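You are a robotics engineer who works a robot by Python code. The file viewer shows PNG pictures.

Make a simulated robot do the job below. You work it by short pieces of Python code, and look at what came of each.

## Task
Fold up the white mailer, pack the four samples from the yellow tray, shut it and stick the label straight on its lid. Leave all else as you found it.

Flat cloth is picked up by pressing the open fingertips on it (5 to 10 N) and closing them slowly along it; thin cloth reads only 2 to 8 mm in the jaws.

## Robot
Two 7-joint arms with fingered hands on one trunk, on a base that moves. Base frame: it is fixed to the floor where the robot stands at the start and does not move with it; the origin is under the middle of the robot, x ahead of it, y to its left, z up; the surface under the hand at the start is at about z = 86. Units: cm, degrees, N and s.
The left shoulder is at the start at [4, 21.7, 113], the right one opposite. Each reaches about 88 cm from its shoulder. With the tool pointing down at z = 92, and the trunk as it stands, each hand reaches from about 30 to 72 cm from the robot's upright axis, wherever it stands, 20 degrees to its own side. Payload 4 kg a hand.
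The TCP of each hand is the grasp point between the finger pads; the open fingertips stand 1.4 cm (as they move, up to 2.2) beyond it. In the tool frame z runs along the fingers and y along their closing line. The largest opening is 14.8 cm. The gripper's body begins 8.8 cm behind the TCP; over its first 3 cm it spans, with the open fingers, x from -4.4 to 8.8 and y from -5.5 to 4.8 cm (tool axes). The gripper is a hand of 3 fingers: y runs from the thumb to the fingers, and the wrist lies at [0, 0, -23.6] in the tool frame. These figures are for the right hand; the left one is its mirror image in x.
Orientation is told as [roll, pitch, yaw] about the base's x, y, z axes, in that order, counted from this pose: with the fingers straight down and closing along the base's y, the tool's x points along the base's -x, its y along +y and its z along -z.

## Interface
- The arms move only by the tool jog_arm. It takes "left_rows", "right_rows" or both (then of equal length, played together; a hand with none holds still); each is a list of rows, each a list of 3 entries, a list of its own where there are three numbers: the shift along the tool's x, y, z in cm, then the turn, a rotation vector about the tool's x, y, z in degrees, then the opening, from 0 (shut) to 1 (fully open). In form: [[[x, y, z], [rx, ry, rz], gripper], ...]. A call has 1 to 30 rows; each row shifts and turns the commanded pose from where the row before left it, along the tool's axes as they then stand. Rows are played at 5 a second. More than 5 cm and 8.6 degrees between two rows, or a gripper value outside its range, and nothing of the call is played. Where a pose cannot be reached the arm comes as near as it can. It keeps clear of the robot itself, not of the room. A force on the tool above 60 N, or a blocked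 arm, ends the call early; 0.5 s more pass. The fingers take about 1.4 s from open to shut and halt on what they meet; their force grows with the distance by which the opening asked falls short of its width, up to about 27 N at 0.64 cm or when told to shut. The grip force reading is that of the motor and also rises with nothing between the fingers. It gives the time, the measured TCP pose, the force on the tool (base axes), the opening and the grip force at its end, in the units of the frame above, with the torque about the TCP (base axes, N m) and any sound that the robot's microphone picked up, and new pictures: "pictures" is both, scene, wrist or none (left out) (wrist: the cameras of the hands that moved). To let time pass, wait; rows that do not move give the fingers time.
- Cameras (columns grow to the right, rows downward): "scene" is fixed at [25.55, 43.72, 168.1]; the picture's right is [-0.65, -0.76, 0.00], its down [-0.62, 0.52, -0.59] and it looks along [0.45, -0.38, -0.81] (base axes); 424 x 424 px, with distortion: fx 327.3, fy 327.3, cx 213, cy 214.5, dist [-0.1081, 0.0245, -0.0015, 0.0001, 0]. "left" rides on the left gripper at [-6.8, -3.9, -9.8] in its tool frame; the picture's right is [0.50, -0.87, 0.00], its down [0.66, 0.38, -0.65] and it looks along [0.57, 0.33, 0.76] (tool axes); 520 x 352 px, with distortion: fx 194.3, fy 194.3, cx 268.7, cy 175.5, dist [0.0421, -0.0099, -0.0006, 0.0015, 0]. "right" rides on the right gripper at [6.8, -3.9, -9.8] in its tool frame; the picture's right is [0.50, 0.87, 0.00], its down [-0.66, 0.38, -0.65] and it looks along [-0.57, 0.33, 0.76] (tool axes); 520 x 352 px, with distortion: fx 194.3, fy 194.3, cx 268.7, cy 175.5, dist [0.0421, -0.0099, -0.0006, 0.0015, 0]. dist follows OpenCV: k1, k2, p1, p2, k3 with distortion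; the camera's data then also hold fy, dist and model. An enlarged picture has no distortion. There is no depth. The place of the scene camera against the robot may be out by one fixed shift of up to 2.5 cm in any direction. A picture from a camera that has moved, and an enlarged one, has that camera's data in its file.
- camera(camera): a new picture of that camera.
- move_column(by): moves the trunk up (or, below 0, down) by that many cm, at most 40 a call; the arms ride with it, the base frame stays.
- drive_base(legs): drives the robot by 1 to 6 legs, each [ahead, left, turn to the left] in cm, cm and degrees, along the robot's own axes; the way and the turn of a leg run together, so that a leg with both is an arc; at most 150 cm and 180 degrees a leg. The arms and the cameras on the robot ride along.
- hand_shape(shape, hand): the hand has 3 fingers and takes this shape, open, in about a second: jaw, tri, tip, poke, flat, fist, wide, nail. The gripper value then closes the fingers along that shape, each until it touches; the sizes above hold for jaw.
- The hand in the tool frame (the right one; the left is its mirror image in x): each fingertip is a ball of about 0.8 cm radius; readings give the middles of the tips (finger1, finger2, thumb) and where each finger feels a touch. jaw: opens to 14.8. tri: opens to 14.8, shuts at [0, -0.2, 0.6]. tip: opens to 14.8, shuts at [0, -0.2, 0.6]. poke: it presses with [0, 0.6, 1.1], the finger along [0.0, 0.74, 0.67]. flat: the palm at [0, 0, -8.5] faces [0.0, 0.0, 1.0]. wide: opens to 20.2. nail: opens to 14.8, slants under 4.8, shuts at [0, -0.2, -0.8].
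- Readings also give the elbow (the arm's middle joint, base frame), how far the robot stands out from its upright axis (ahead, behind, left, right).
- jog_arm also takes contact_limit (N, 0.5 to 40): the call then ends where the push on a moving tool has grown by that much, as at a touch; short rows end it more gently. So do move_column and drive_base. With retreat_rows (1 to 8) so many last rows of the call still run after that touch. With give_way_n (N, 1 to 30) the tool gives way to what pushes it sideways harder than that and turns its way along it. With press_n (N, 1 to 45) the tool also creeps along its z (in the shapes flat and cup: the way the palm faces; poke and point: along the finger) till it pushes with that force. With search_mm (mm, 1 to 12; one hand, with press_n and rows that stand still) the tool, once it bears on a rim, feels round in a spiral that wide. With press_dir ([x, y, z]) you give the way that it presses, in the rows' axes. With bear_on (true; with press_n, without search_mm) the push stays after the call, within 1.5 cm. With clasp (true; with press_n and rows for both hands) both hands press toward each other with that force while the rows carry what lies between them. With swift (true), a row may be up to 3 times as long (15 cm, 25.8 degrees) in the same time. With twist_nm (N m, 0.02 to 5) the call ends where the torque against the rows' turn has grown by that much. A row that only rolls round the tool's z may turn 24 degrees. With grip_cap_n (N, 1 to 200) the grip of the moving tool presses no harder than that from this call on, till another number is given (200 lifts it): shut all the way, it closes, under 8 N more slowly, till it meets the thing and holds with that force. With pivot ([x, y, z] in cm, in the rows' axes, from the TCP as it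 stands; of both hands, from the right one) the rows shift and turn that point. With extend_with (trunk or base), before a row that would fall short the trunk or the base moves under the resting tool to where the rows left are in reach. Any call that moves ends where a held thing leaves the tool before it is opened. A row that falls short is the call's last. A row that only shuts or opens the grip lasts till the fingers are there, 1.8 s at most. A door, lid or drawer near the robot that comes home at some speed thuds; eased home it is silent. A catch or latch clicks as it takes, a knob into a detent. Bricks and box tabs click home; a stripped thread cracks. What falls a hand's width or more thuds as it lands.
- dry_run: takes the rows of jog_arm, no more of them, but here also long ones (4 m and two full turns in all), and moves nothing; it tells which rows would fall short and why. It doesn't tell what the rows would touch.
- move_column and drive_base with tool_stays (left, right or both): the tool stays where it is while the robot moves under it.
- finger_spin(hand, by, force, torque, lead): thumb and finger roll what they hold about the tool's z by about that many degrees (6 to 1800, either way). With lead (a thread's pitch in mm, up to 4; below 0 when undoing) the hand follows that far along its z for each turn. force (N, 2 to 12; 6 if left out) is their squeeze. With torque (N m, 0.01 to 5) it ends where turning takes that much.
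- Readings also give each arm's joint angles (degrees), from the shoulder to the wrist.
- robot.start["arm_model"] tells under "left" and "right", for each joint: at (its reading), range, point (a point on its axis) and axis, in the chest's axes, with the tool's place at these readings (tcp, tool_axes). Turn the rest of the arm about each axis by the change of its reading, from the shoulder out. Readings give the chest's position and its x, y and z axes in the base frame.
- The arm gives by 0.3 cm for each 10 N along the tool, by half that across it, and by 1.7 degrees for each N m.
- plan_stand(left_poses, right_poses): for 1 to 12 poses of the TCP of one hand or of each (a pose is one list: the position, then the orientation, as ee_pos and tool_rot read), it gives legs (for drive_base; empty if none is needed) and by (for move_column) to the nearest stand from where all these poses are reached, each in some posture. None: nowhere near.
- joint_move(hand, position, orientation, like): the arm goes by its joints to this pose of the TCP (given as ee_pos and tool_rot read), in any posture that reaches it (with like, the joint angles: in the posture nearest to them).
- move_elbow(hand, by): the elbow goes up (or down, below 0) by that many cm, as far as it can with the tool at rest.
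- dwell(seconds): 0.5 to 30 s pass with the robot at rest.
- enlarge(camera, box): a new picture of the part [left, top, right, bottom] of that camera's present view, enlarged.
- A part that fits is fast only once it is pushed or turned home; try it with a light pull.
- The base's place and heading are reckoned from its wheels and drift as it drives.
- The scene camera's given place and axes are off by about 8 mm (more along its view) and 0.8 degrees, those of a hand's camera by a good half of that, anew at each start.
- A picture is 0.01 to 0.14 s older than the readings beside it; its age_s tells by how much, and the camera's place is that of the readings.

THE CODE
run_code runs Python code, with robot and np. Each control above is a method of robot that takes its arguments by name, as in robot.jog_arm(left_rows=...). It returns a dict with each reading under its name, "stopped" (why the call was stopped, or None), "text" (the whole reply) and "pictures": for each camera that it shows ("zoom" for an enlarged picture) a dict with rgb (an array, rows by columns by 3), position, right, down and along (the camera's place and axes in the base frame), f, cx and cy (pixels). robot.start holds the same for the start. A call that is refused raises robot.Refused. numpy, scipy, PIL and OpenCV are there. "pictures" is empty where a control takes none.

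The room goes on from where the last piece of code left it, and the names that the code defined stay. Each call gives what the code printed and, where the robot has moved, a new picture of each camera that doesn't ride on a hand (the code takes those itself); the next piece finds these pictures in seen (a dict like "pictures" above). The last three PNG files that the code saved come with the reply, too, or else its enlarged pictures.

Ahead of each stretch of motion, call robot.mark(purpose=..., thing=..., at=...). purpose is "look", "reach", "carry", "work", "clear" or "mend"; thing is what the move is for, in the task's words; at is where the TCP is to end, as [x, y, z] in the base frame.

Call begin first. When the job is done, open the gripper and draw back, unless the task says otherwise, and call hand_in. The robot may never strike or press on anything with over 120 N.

Request:
begin()

```text
The code runs in /workdir/runs/start0.
t: 0.0
left_ee_pos: [43.44, 12.91, 101.32]
left_tool_rot: [-0.1, 0.2, 0.0]
left_ft_force: [-0.1, 0.1, 0.4]
left_torque: [-0.01, 0.01, 0.01]
left_finger_gap: 14.79
left_grasp_force: 0.0
left_shape: jaw
left_fingertips: [[-7.11, 4.08, 0.6], [7.1, 4.07, 0.64], [0.05, -8.17, 0.59]]
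left_joint angles: [105.1, 33.7, -86.8, 111.9, -114.0, 118.0, -50.3]
left_elbow: [34.62, 39.18, 121.13]
right_ee_pos: [54.2, -31.01, 100.16]
right_tool_rot: [-0.1, 0.0, 0.0]
right_ft_force: [-0.8, -0.2, 0.6]
right_torque: [0.01, 0.01, 0.01]
right_finger_gap: 14.78
right_grasp_force: 0.1
right_shape: jaw
right_fingertips: [[7.05, 4.16, 0.57], [-7.07, 4.08, 0.59], [-0.01, -8.23, 0.54]]
right_joint angles: [113.1, -23.9, 107.6, 85.0, 36.9, 101.7, 1.6]
right_elbow: [36.33, -9.43, 125.49]
trunk travel left (down, up): [-30.0, 20.6]
robot x, y, heading: [-0.04, 0.25, 0.1]
stands out: [62.5, 27.6, 45.8, 40.2]
chest position: [0.52, 0.05, 112.81]
chest axes: [[1.0, 0.0, -0.0049], [0.0, 1.0, -0.0005], [0.0049, 0.0005, 1.0]]
at 0 s; pictures: scene
```

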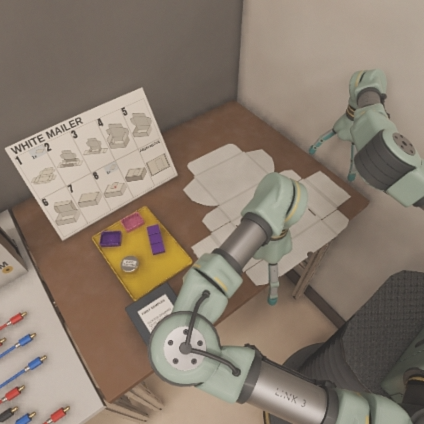

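```python
from PIL import Image
import numpy as np, cv2, json
def save(p,name,scale=1):
    im=Image.fromarray(p['rgb'])
    if scale!=1: im=im.resize((int(im.width*scale),int(im.height*scale)),Image.LANCZOS)
    im.save(name)
print(robot.start.keys())
z=robot.enlarge(camera='scene',box=[0,80,185,245]); print(z['text']); save(z['pictures']['zoom'],'z1.png')
print({k:v for k,v in z['pictures']['zoom'].items() if k!='rgb'}, z['pictures']['zoom']['rgb'].shape)
l=robot.camera(camera='left'); save(l['pictures']['left'],'l.png',2)
r=robot.camera(camera='right'); save(r['pictures']['right'],'r.png',2)
print(robot.start['arm_model'])
```

```text
dict_keys(['stopped', 'text', 't', 'left_ee_pos', 'left_tool_rot', 'left_ft_force', 'left_torque', 'left_finger_gap', 'left_grasp_force', 'left_shape', 'left_fingertips', 'left_joint angles', 'left_elbow', 'right_ee_pos', 'right_tool_rot', 'right_ft_force', 'right_torque', 'right_finger_gap', 'right_grasp_force', 'right_shape', 'right_fingertips', 'right_joint angles', 'right_elbow', 'trunk travel left (down, up)', 'robot x, y, heading', 'stands out', 'chest position', 'chest axes', 'pictures', 'arm_model'])
2.14 times; it has an f, cx and cy of its own
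{'position': array([ 25.55,  43.72, 168.1 ]), 'right': array([-0.6454, -0.7639,  0.    ]), 'down': array([-0.6167,  0.521 , -0.5901]), 'along': array([ 0.4507, -0.3808, -0.8073]), 'f': 699.0, 'cx': 483.9, 'cy': 329.9, 'age_s': 0.039} (424, 424, 3)
{'left': {'at': [105.08, 33.7, -86.8, 111.93, -113.96, 118.01, -50.33], 'range': [[-66.0, 170.0], [-23.0, 147.0], [-147.0, 147.0], [2.0, 144.0], [-164.0, 164.0], [-164.0, 164.0], [-172.0, 172.0]], 'point': [[3.45, 14.58, 0.11], [3.45, 21.6, 0.11], [12.24, 27.67, 2.53], [34.31, 39.36, 8.77], [38.75, 31.28, 10.53], [42.19, 12.81, 12.48], [42.24, 12.81, 6.98]], 'axis': [[0.0, -1.0, -0.0005], [-0.2648, -0.0005, 0.9643], [-0.8023, -0.5547, -0.2206], [0.2943, -0.0459, -0.9546], [-0.1822, 0.9778, -0.1032], [0.5479, 0.6669, 0.5051], [-0.0086, -0.0003, 1.0]], 'slides': [False, False, False, False, False, False, False], 'tcp': [42.39, 12.82, -11.09], 'tool_axes': [[-1.0, -0.0008, -0.0086], [-0.0008, 1.0, 0.0003], [0.0086, 0.0003, -1.0]]}, 'right': {'at': [113.07, -23.86, 107.63, 85.02, 36.93, 101.7, 1.59], 'range': [[-66.0, 170.0], [-23.0, 147.0], [-147.0, 147.0], [2.0, 144.0], [-164.0, 164.0], [-164.0, 164.0], [-172.0, 172.0]], 'point': [[3.45, -14.7, 0.09], [3.45, -21.72, 0.09], [12.65, -17.29, 4.06], [35.54, -9.57, 12.96], [42.77, -15.54, 13.24], [53.07, -31.27, 11.47], [53.12, -31.27, 5.97]], 'axis': [[0.0, -1.0, -0.0005], [0.3964, 0.0005, -0.9181], [0.8396, 0.4043, 0.3627], [0.2653, 0.2774, -0.9234], [0.5451, -0.8331, -0.0937], [0.8701, 0.0243, -0.4923], [0.009, 0.0006, -1.0]], 'slides': [False, False, False, False, False, False, False], 'tcp': [53.28, -31.26, -12.09], 'tool_axes': [[-1.0, 0.0, -0.009], [0.0, 1.0, 0.0006], [0.009, 0.0006, -1.0]]}}
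at 0 s; pictures: z1.png, l.png, r.png
```

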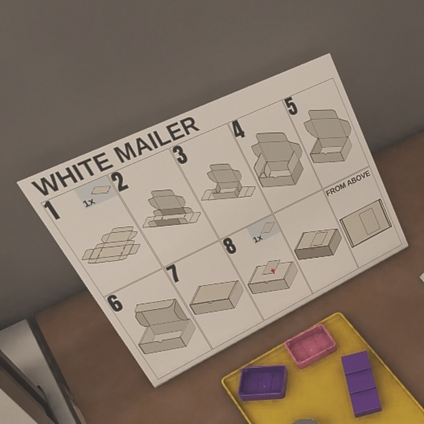

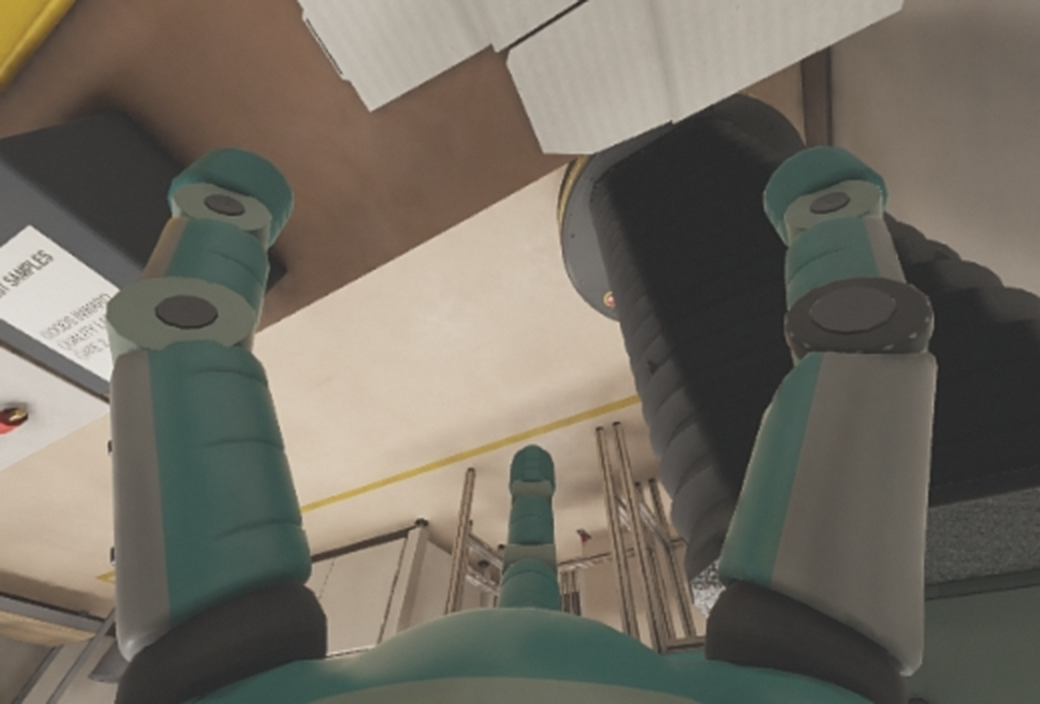

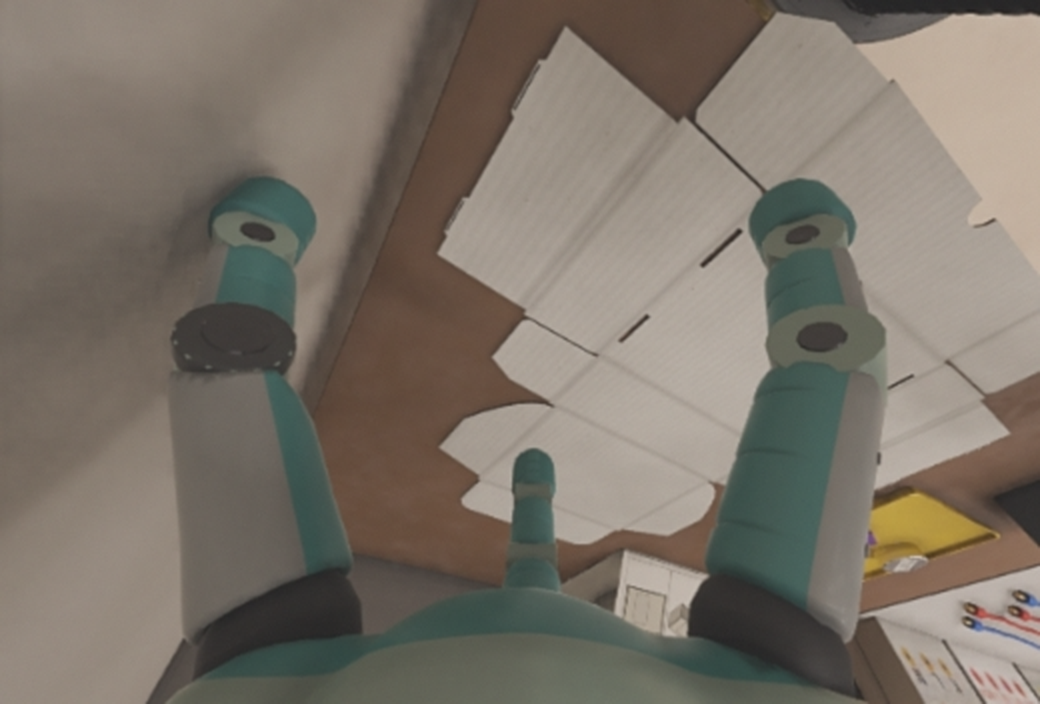

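```python
def zoom(cam,box,name,scale=2):
    z=robot.enlarge(camera=cam,box=list(box)); p=z['pictures']['zoom']; save(p,name,scale); return p
zoom('scene',[15,130,85,200],'z1.png',2.4)
zoom('scene',[80,100,160,180],'z2.png',2.4)
zoom('scene',[45,170,115,240],'z3.png',2.4)
```

```text
at 0 s; pictures: z1.png, z2.png, z3.png
```

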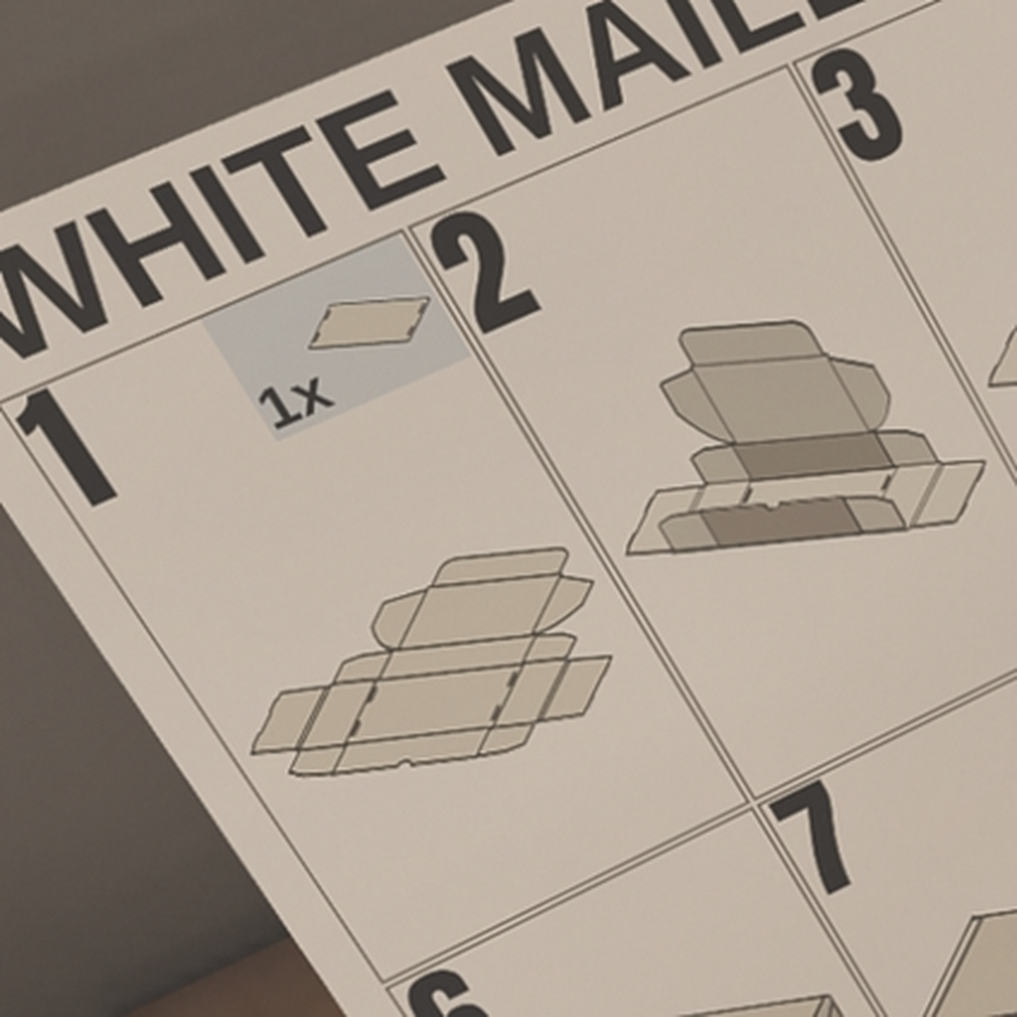

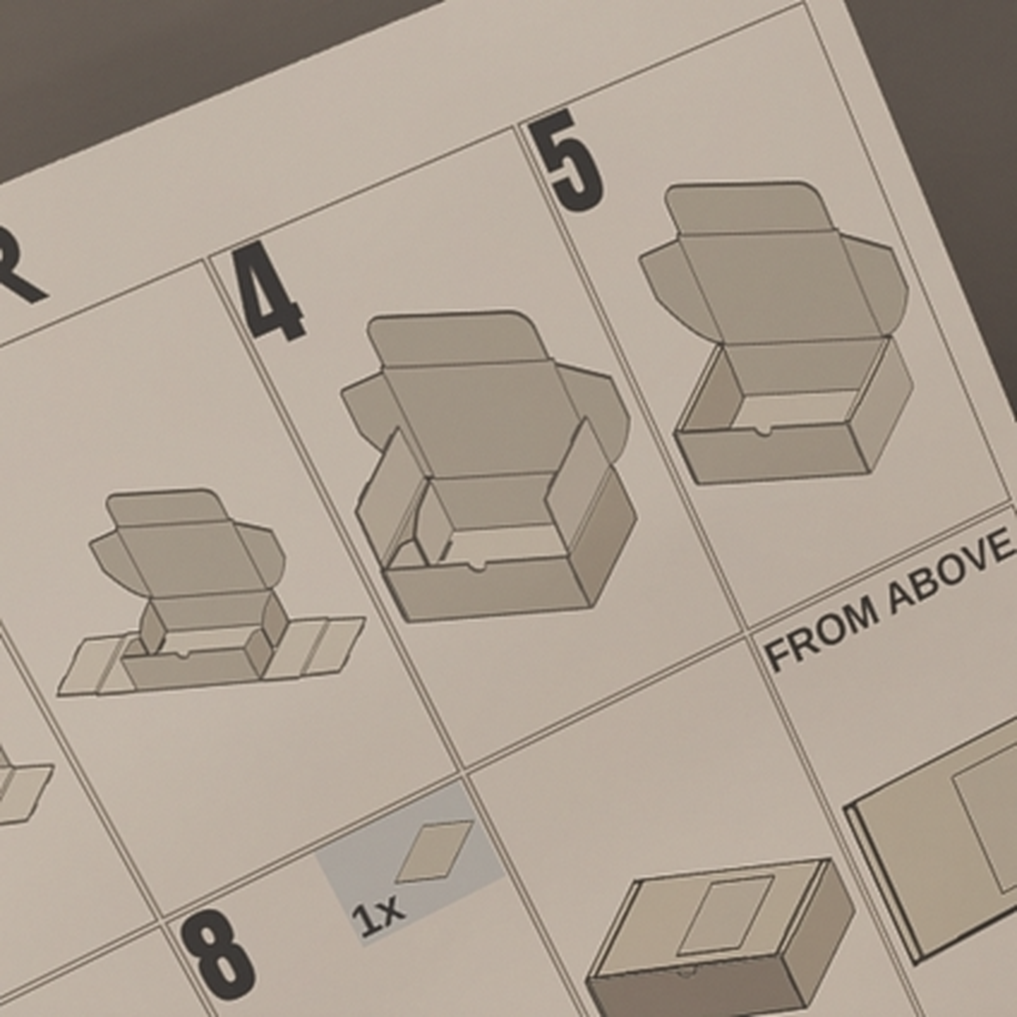

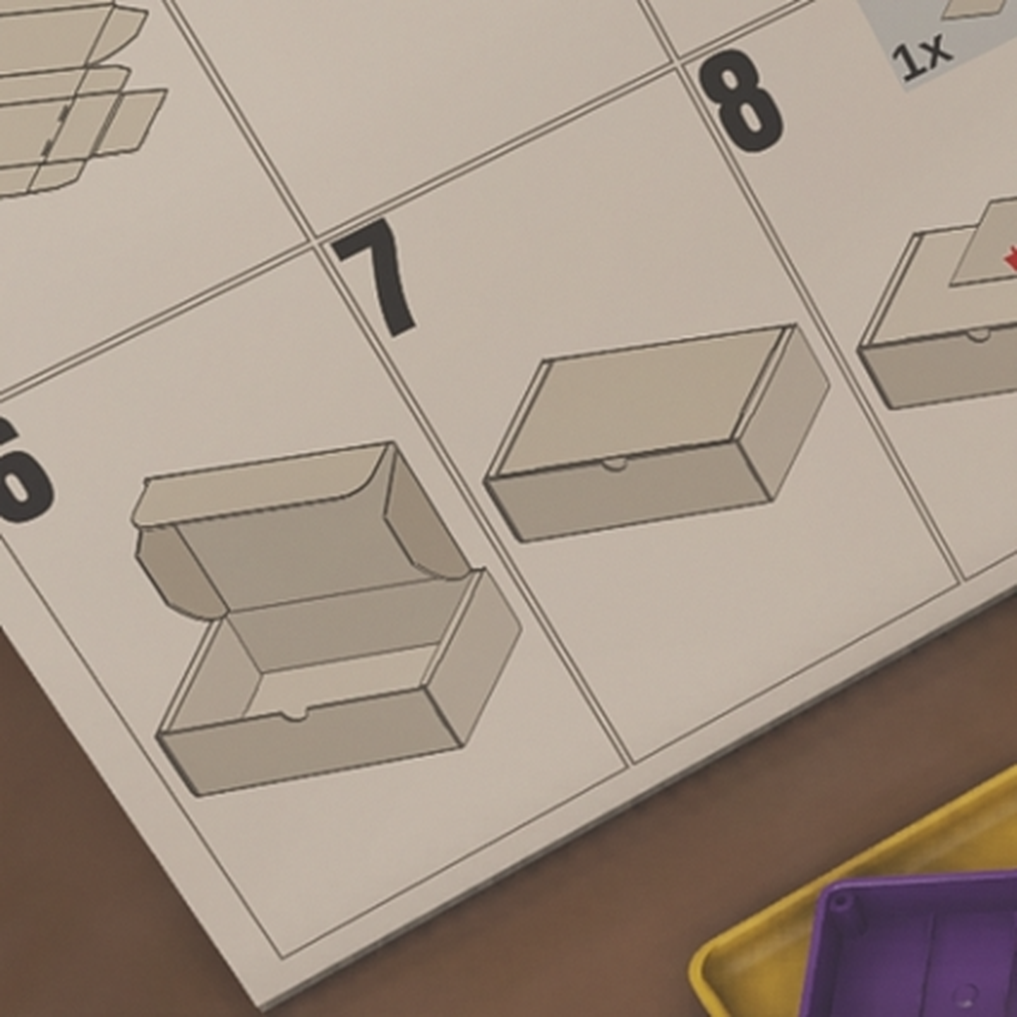

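```python
zoom('scene',[105,140,175,210],'z1.png',2.4)
zoom('scene',[85,195,200,310],'z2.png',2.4)
zoom('scene',[170,125,370,325],'z3.png',2.4)
```

```text
at 0 s; pictures: z1.png, z2.png, z3.png
```

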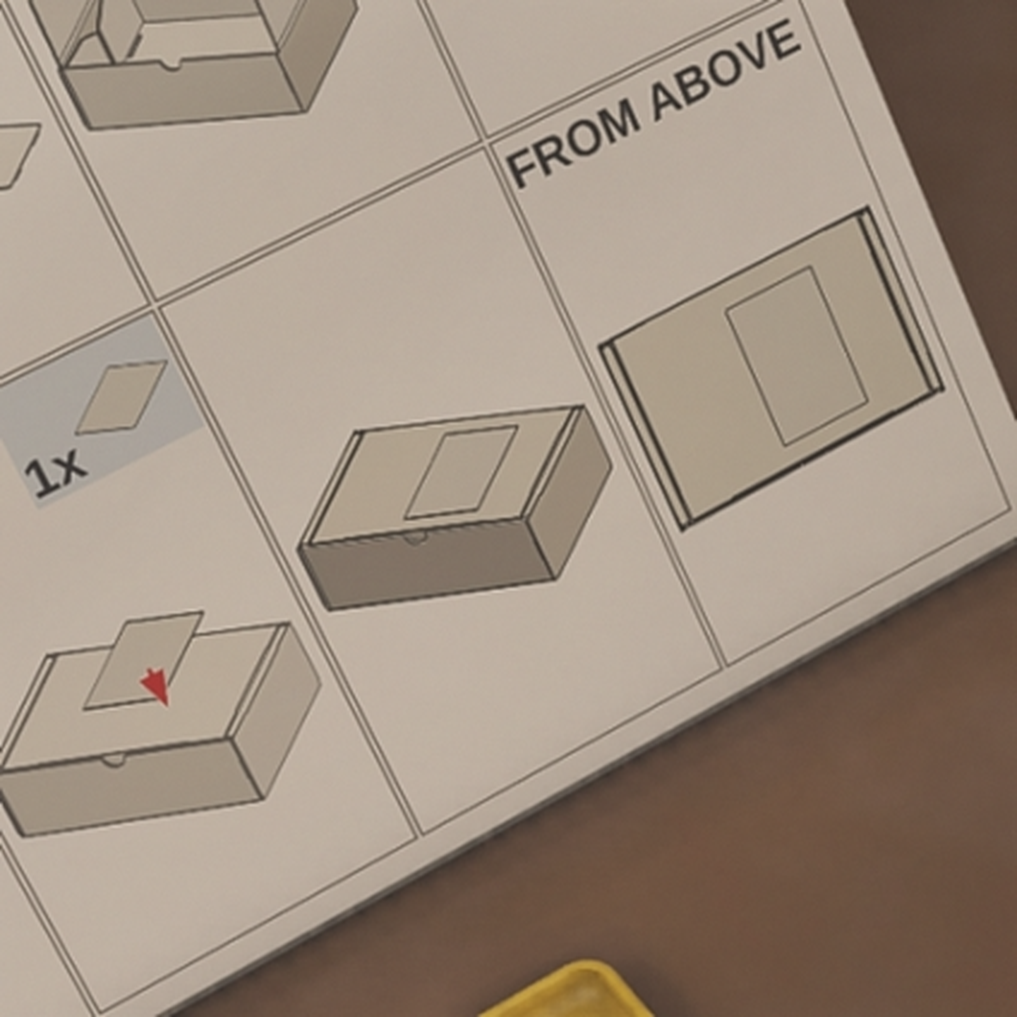

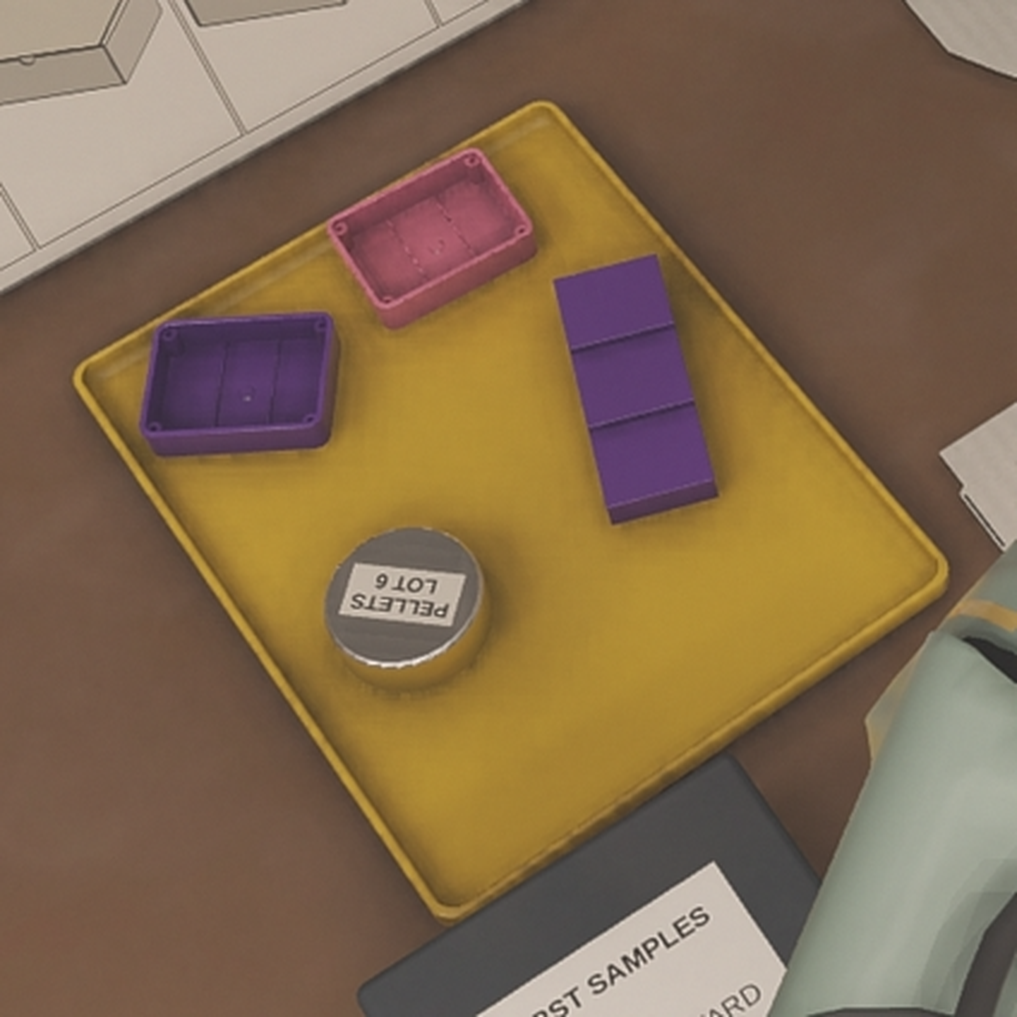

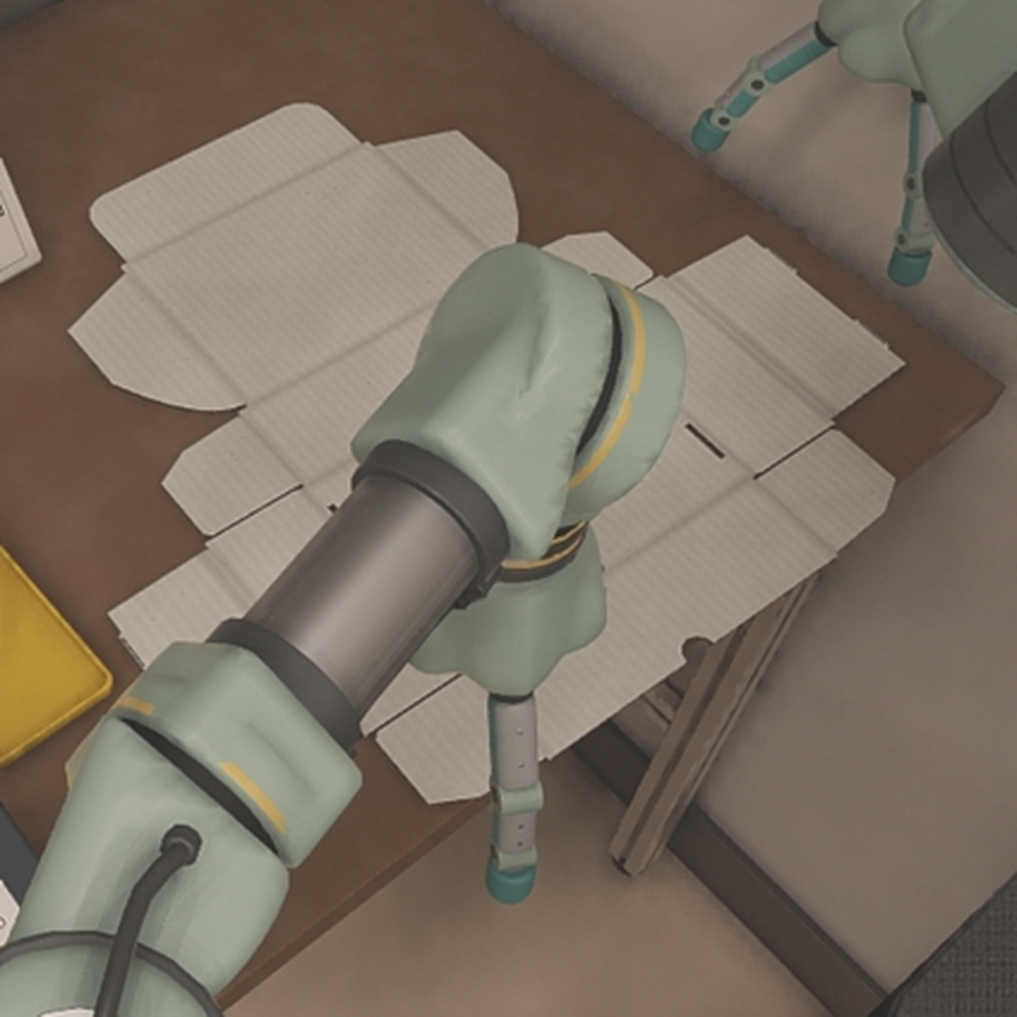

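```python
from scipy.spatial.transform import Rotation as Rot
def proj(p,P):
    P=np.asarray(P,float); d=P-np.array(p['position'])
    x=d@np.array(p['right']); y=d@np.array(p['down']); z=d@np.array(p['along'])
    z=np.where(z<1e-3,np.nan,z)
    x=x/z; y=y/z
    if 'dist' in p and p['dist'] is not None:
        k1,k2,p1,p2,k3=p['dist']; r2=x*x+y*y
        rad=1+k1*r2+k2*r2*r2+k3*r2**3
        rad=np.where(r2>4,np.nan,rad)
        x,y=x*rad+2*p1*x*y+p2*(r2+2*x*x), y*rad+p1*(r2+2*y*y)+2*p2*x*y
    return np.stack([p['f']*x+p['cx'],p.get('fy',p['f'])*y+p['cy']],-1)
def ray(p,uv):
    u,v=uv
    if 'dist' in p and p['dist'] is not None:
        K=np.array([[p['f'],0,p['cx']],[0,p.get('fy',p['f']),p['cy']],[0,0,1]])
        x,y=cv2.undistortPointsIter(np.array([[[u,v]]],float),K,np.array(p['dist'],float),None,None,(3,50,1e-8))[0,0]
    else: x=(u-p['cx'])/p['f']; y=(v-p['cy'])/p['f']
    d=x*np.array(p['right'])+y*np.array(p['down'])+np.array(p['along'])
    return np.array(p['position'],float),d/np.linalg.norm(d)
def onz(p,uv,z):
    o,d=ray(p,uv); return o+d*(z-o[2])/d[2]
def tri(obs):
    A=np.zeros((3,3));b=np.zeros(3)
    R=[ray(p,uv) for p,uv in obs]
    for o,d in R:
        M=np.eye(3)-np.outer(d,d);A+=M;b+=M@o
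    X=np.linalg.solve(A,b)
    return X,[float(np.linalg.norm(np.cross(X-o,d))) for o,d in R]
def ortho(p,z,xr,yr,s=15,grid=5,name=None):
    # up = +x, left = +y
    H=int((xr[1]-xr[0])*s);W=int((yr[1]-yr[0])*s)
    X=xr[1]-np.arange(H)/s;Y=yr[1]-np.arange(W)/s
    P=np.stack([np.repeat(X[:,None],W,1),np.repeat(Y[None],H,0),np.full((H,W),z)],-1)
    uv=np.nan_to_num(proj(p,P),nan=-10).astype(np.float32)
    im=cv2.remap(p['rgb'],uv[...,0],uv[...,1],cv2.INTER_CUBIC)
    im=np.ascontiguousarray(im)
    if grid:
        for x in np.arange(np.ceil(xr[0]/grid)*grid,xr[1],grid):
            r=int(round((xr[1]-x)*s)); cv2.putText(im,'%g'%x,(2,r+4),0,0.45,(0,255,255),1)
            for y in np.arange(np.ceil(yr[0]/grid)*grid,yr[1],grid):
                c=int(round((yr[1]-y)*s)); cv2.drawMarker(im,(c,r),(0,200,255),0,5,1)
        for y in np.arange(np.ceil(yr[0]/grid)*grid,yr[1],grid):
            c=int(round((yr[1]-y)*s)); cv2.putText(im,'%g'%y,(c-10,12),0,0.45,(0,255,255),1)
    if name: Image.fromarray(im).save(name)
    return im
S0=robot.camera(camera='scene')['pictures']['scene']; L0=l['pictures']['left']; R0=r['pictures']['right']
print({k:v for k,v in R0.items() if k!='rgb'}); print({k:v for k,v in S0.items() if k!='rgb'})
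ortho(S0,86,(30,105),(-40,65),10,name='a.png')
ortho(R0,86,(35,100),(-35,30),15,name='b.png')
ortho(L0,86,(35,100),(-35,30),15,name='c.png');
```

```text
{'position': array([ 47.58, -35.19, 110.02]), 'right': array([-5.005e-01,  8.657e-01, -3.000e-04]), 'down': array([0.6553, 0.379 , 0.6535]), 'along': array([ 0.5659,  0.3269, -0.7569]), 'f': 194.3, 'cx': 268.7, 'cy': 175.5, 'fy': 194.3, 'dist': array([ 0.0421, -0.0099, -0.0006,  0.0015,  0.    ]), 'model': 'radial', 'age_s': 0.048}
{'position': array([ 25.55,  43.72, 168.1 ]), 'right': array([-0.6454, -0.7639,  0.    ]), 'down': array([-0.6167,  0.521 , -0.5901]), 'along': array([ 0.4507, -0.3808, -0.8073]), 'f': 327.3, 'cx': 213.0, 'cy': 214.5, 'fy': 327.3, 'dist': array([-1.081e-01,  2.450e-02, -1.500e-03,  1.000e-04,  0.000e+00]), 'model': 'radial', 'age_s': 0.039}
at 0 s; pictures: a.png, b.png, c.png
```

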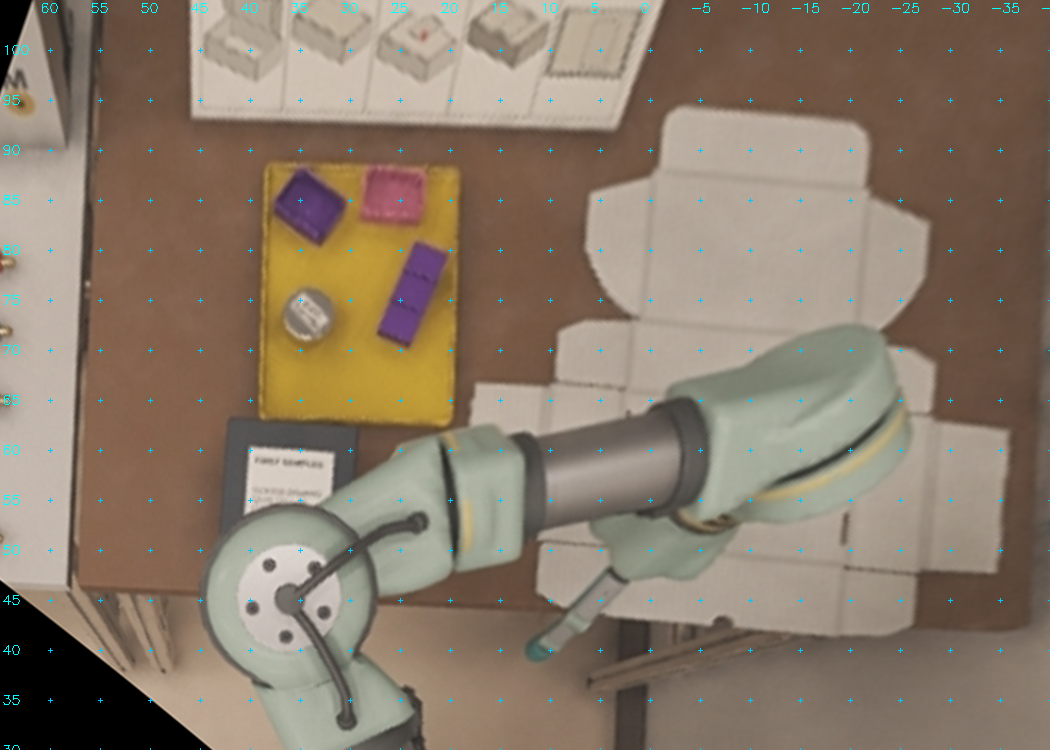

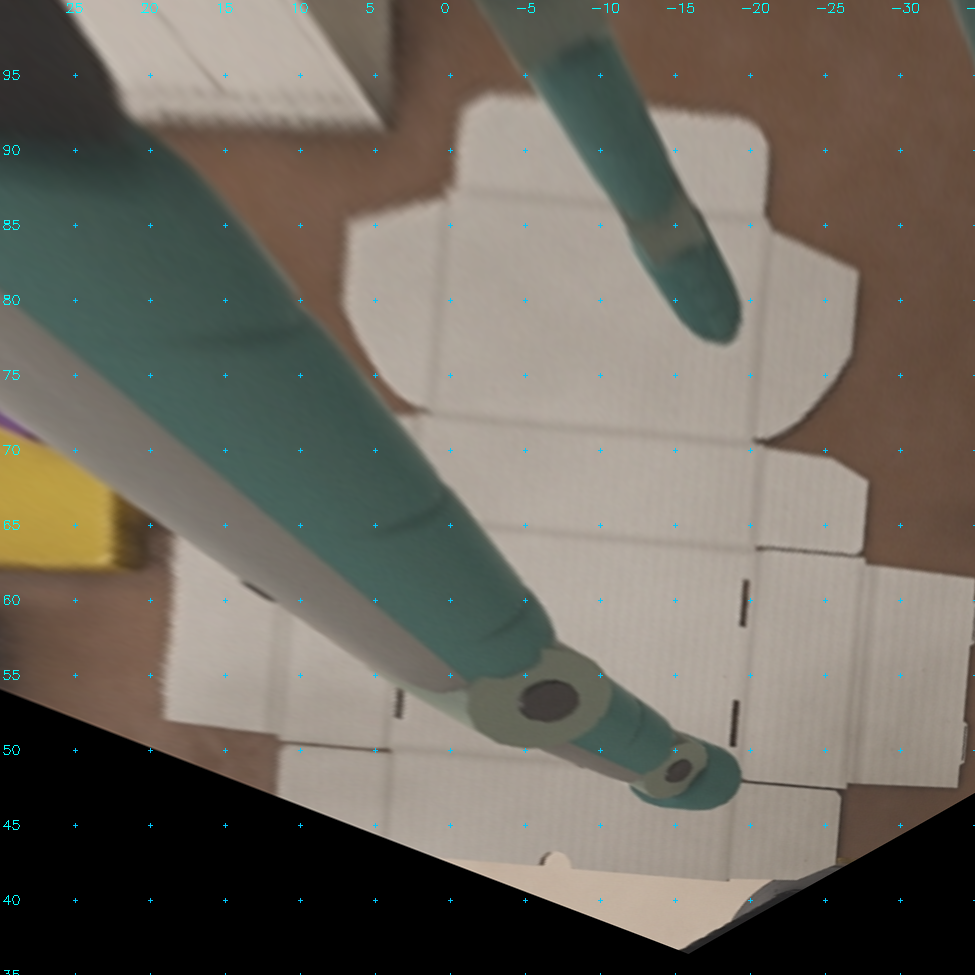

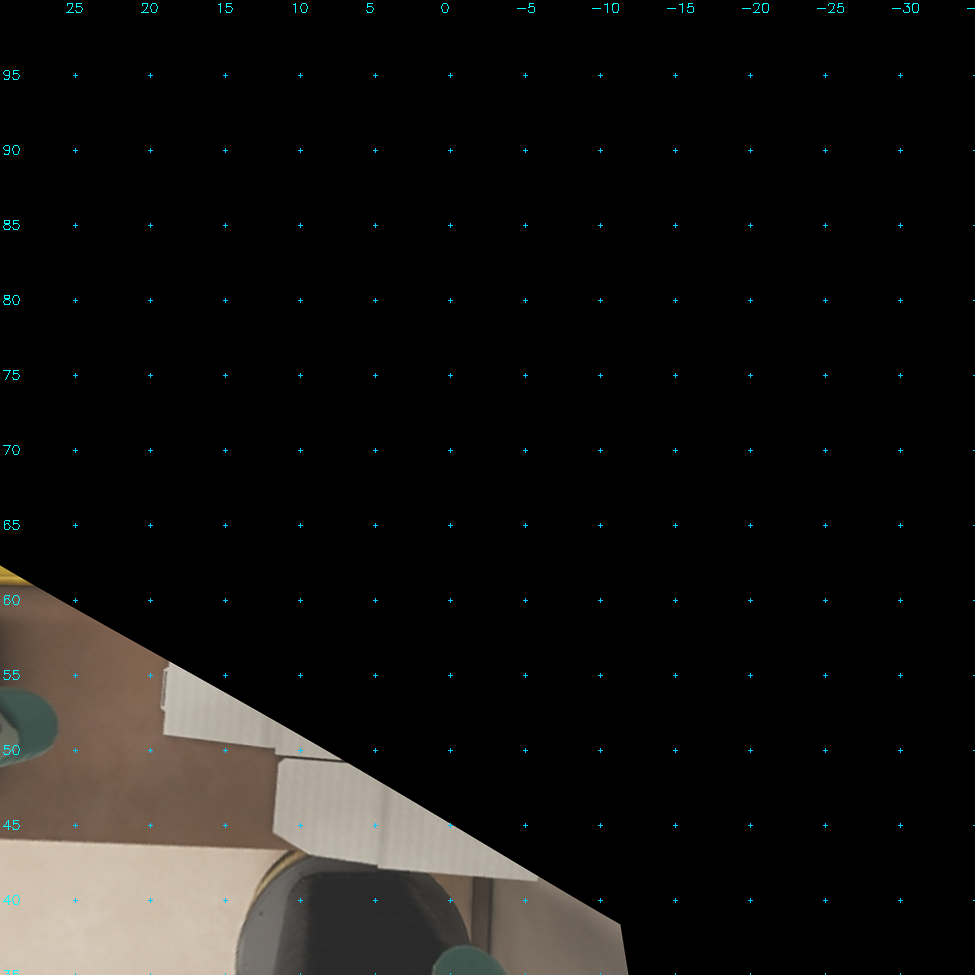

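```python
Rz1=zoom('right',[205,5,385,185],'z1.png',2.4)
Rz2=zoom('right',[200,160,380,340],'z2.png',2.4)
Rz3=zoom('right',[340,0,520,180],'z3.png',2.4)
print(Rz1['rgb'].shape)
```

```text
(353, 520, 3)
at 0 s; pictures: z1.png, z2.png, z3.png
```

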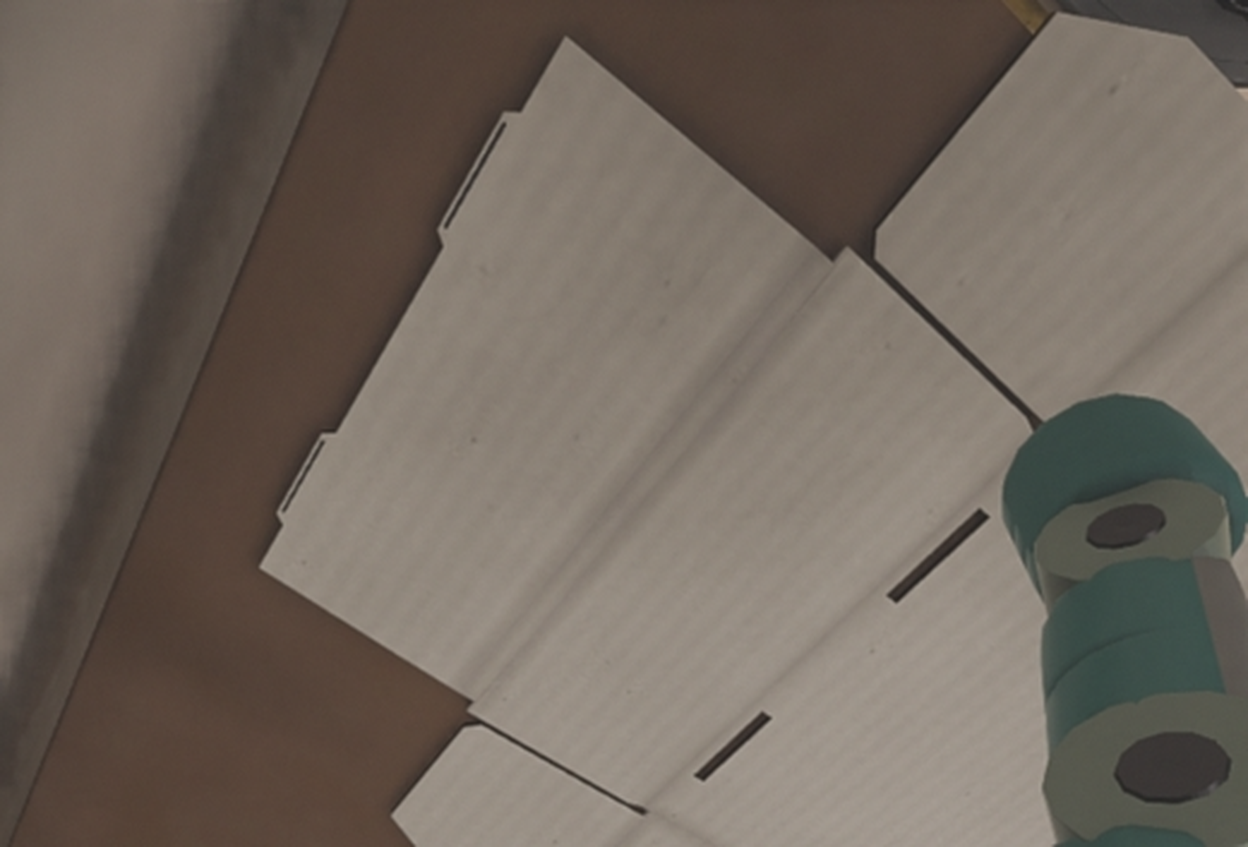

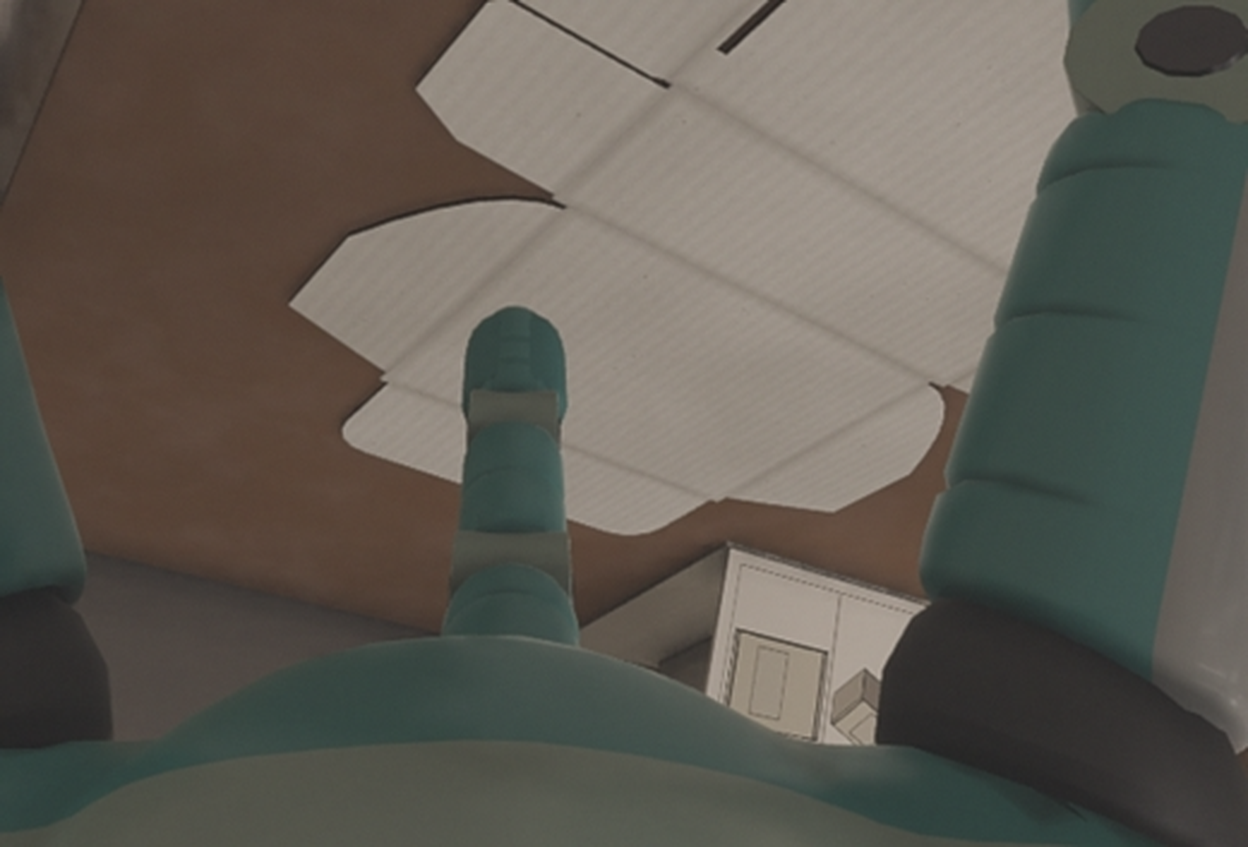

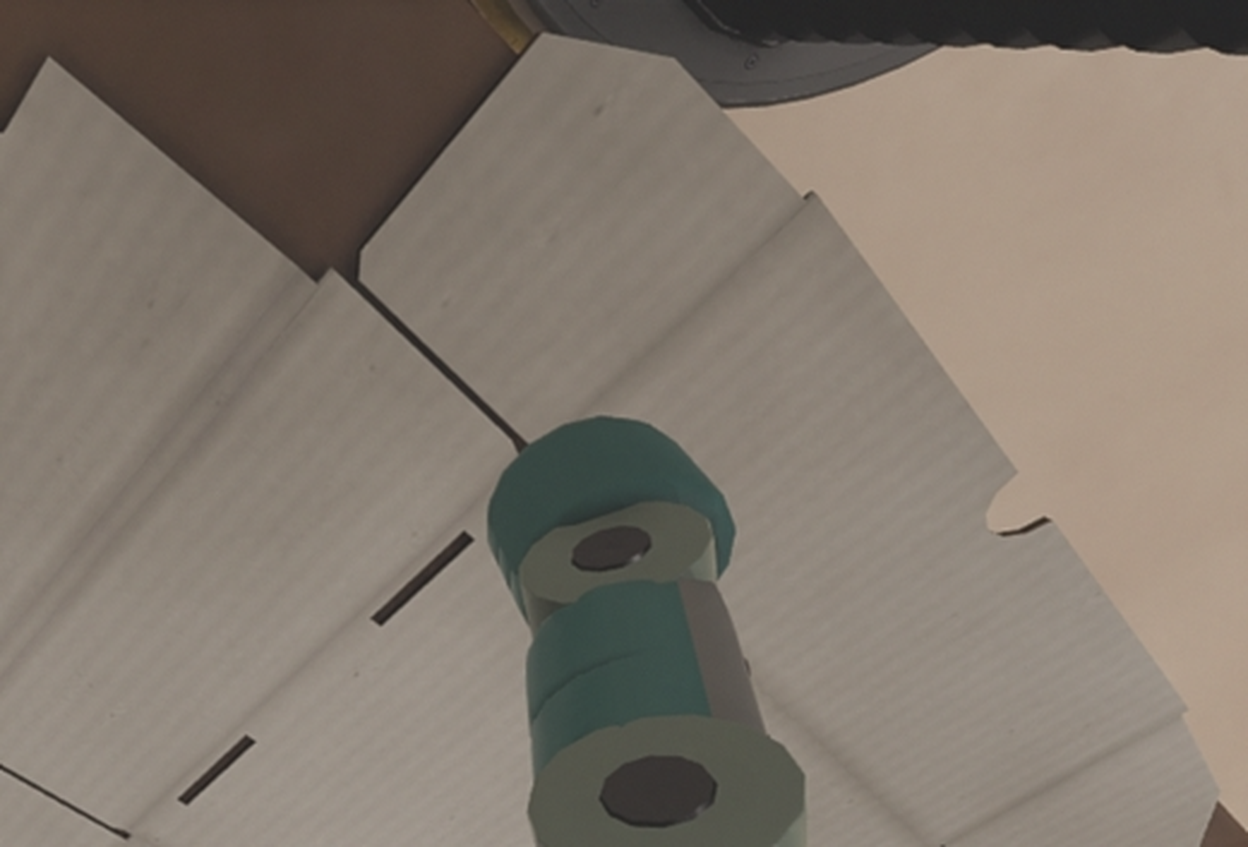

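```python
import time
def zraw(cam,box): return robot.enlarge(camera=cam,box=[float(b) for b in box])['pictures']['zoom']
def mosaic(ps,z,xr,yr,s,name=None,grid=5):
    acc=None
    for p in ps:
        im=ortho(p,z,xr,yr,s,grid=0).astype(float)
        q=dict(p); m=np.zeros_like(p['rgb']); m[3:-3,3:-3]=255; q['rgb']=m
        w=(ortho(q,z,xr,yr,s,grid=0)[...,:1]>250).astype(float)
        if acc is None: acc=im*w; W=w
        else: acc+=im*w; W=W+w
    im=np.ascontiguousarray((acc/np.maximum(W,1)).astype(np.uint8))
    if grid:
        for x in np.arange(np.ceil(xr[0]/grid)*grid,xr[1],grid):
            r=int(round((xr[1]-x)*s)); cv2.putText(im,'%g'%x,(2,r+4),0,0.45,(0,255,255),1)
            for y in np.arange(np.ceil(yr[0]/grid)*grid,yr[1],grid):
                c=int(round((yr[1]-y)*s)); cv2.drawMarker(im,(c,r),(0,200,255),0,5,1)
        for y in np.arange(np.ceil(yr[0]/grid)*grid,yr[1],grid):
            c=int(round((yr[1]-y)*s)); cv2.putText(im,'%g'%y,(c-10,12),0,0.45,(0,255,255),1)
    if name: Image.fromarray(im).save(name)
    return im
SZ0=[zraw('scene',[x,y,x+80,y+80]) for x in (170,235,300) for y in (130,190,240)]
mosaic(SZ0,86,(38,98),(-40,22),20,'a.png')
RZ0=[Rz1,Rz2,Rz3,zraw('right',[400,130,520,260])]
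mosaic(RZ0,86,(38,98),(-40,22),20,'b.png');
```

```text
at 0 s; pictures: a.png, b.png
```

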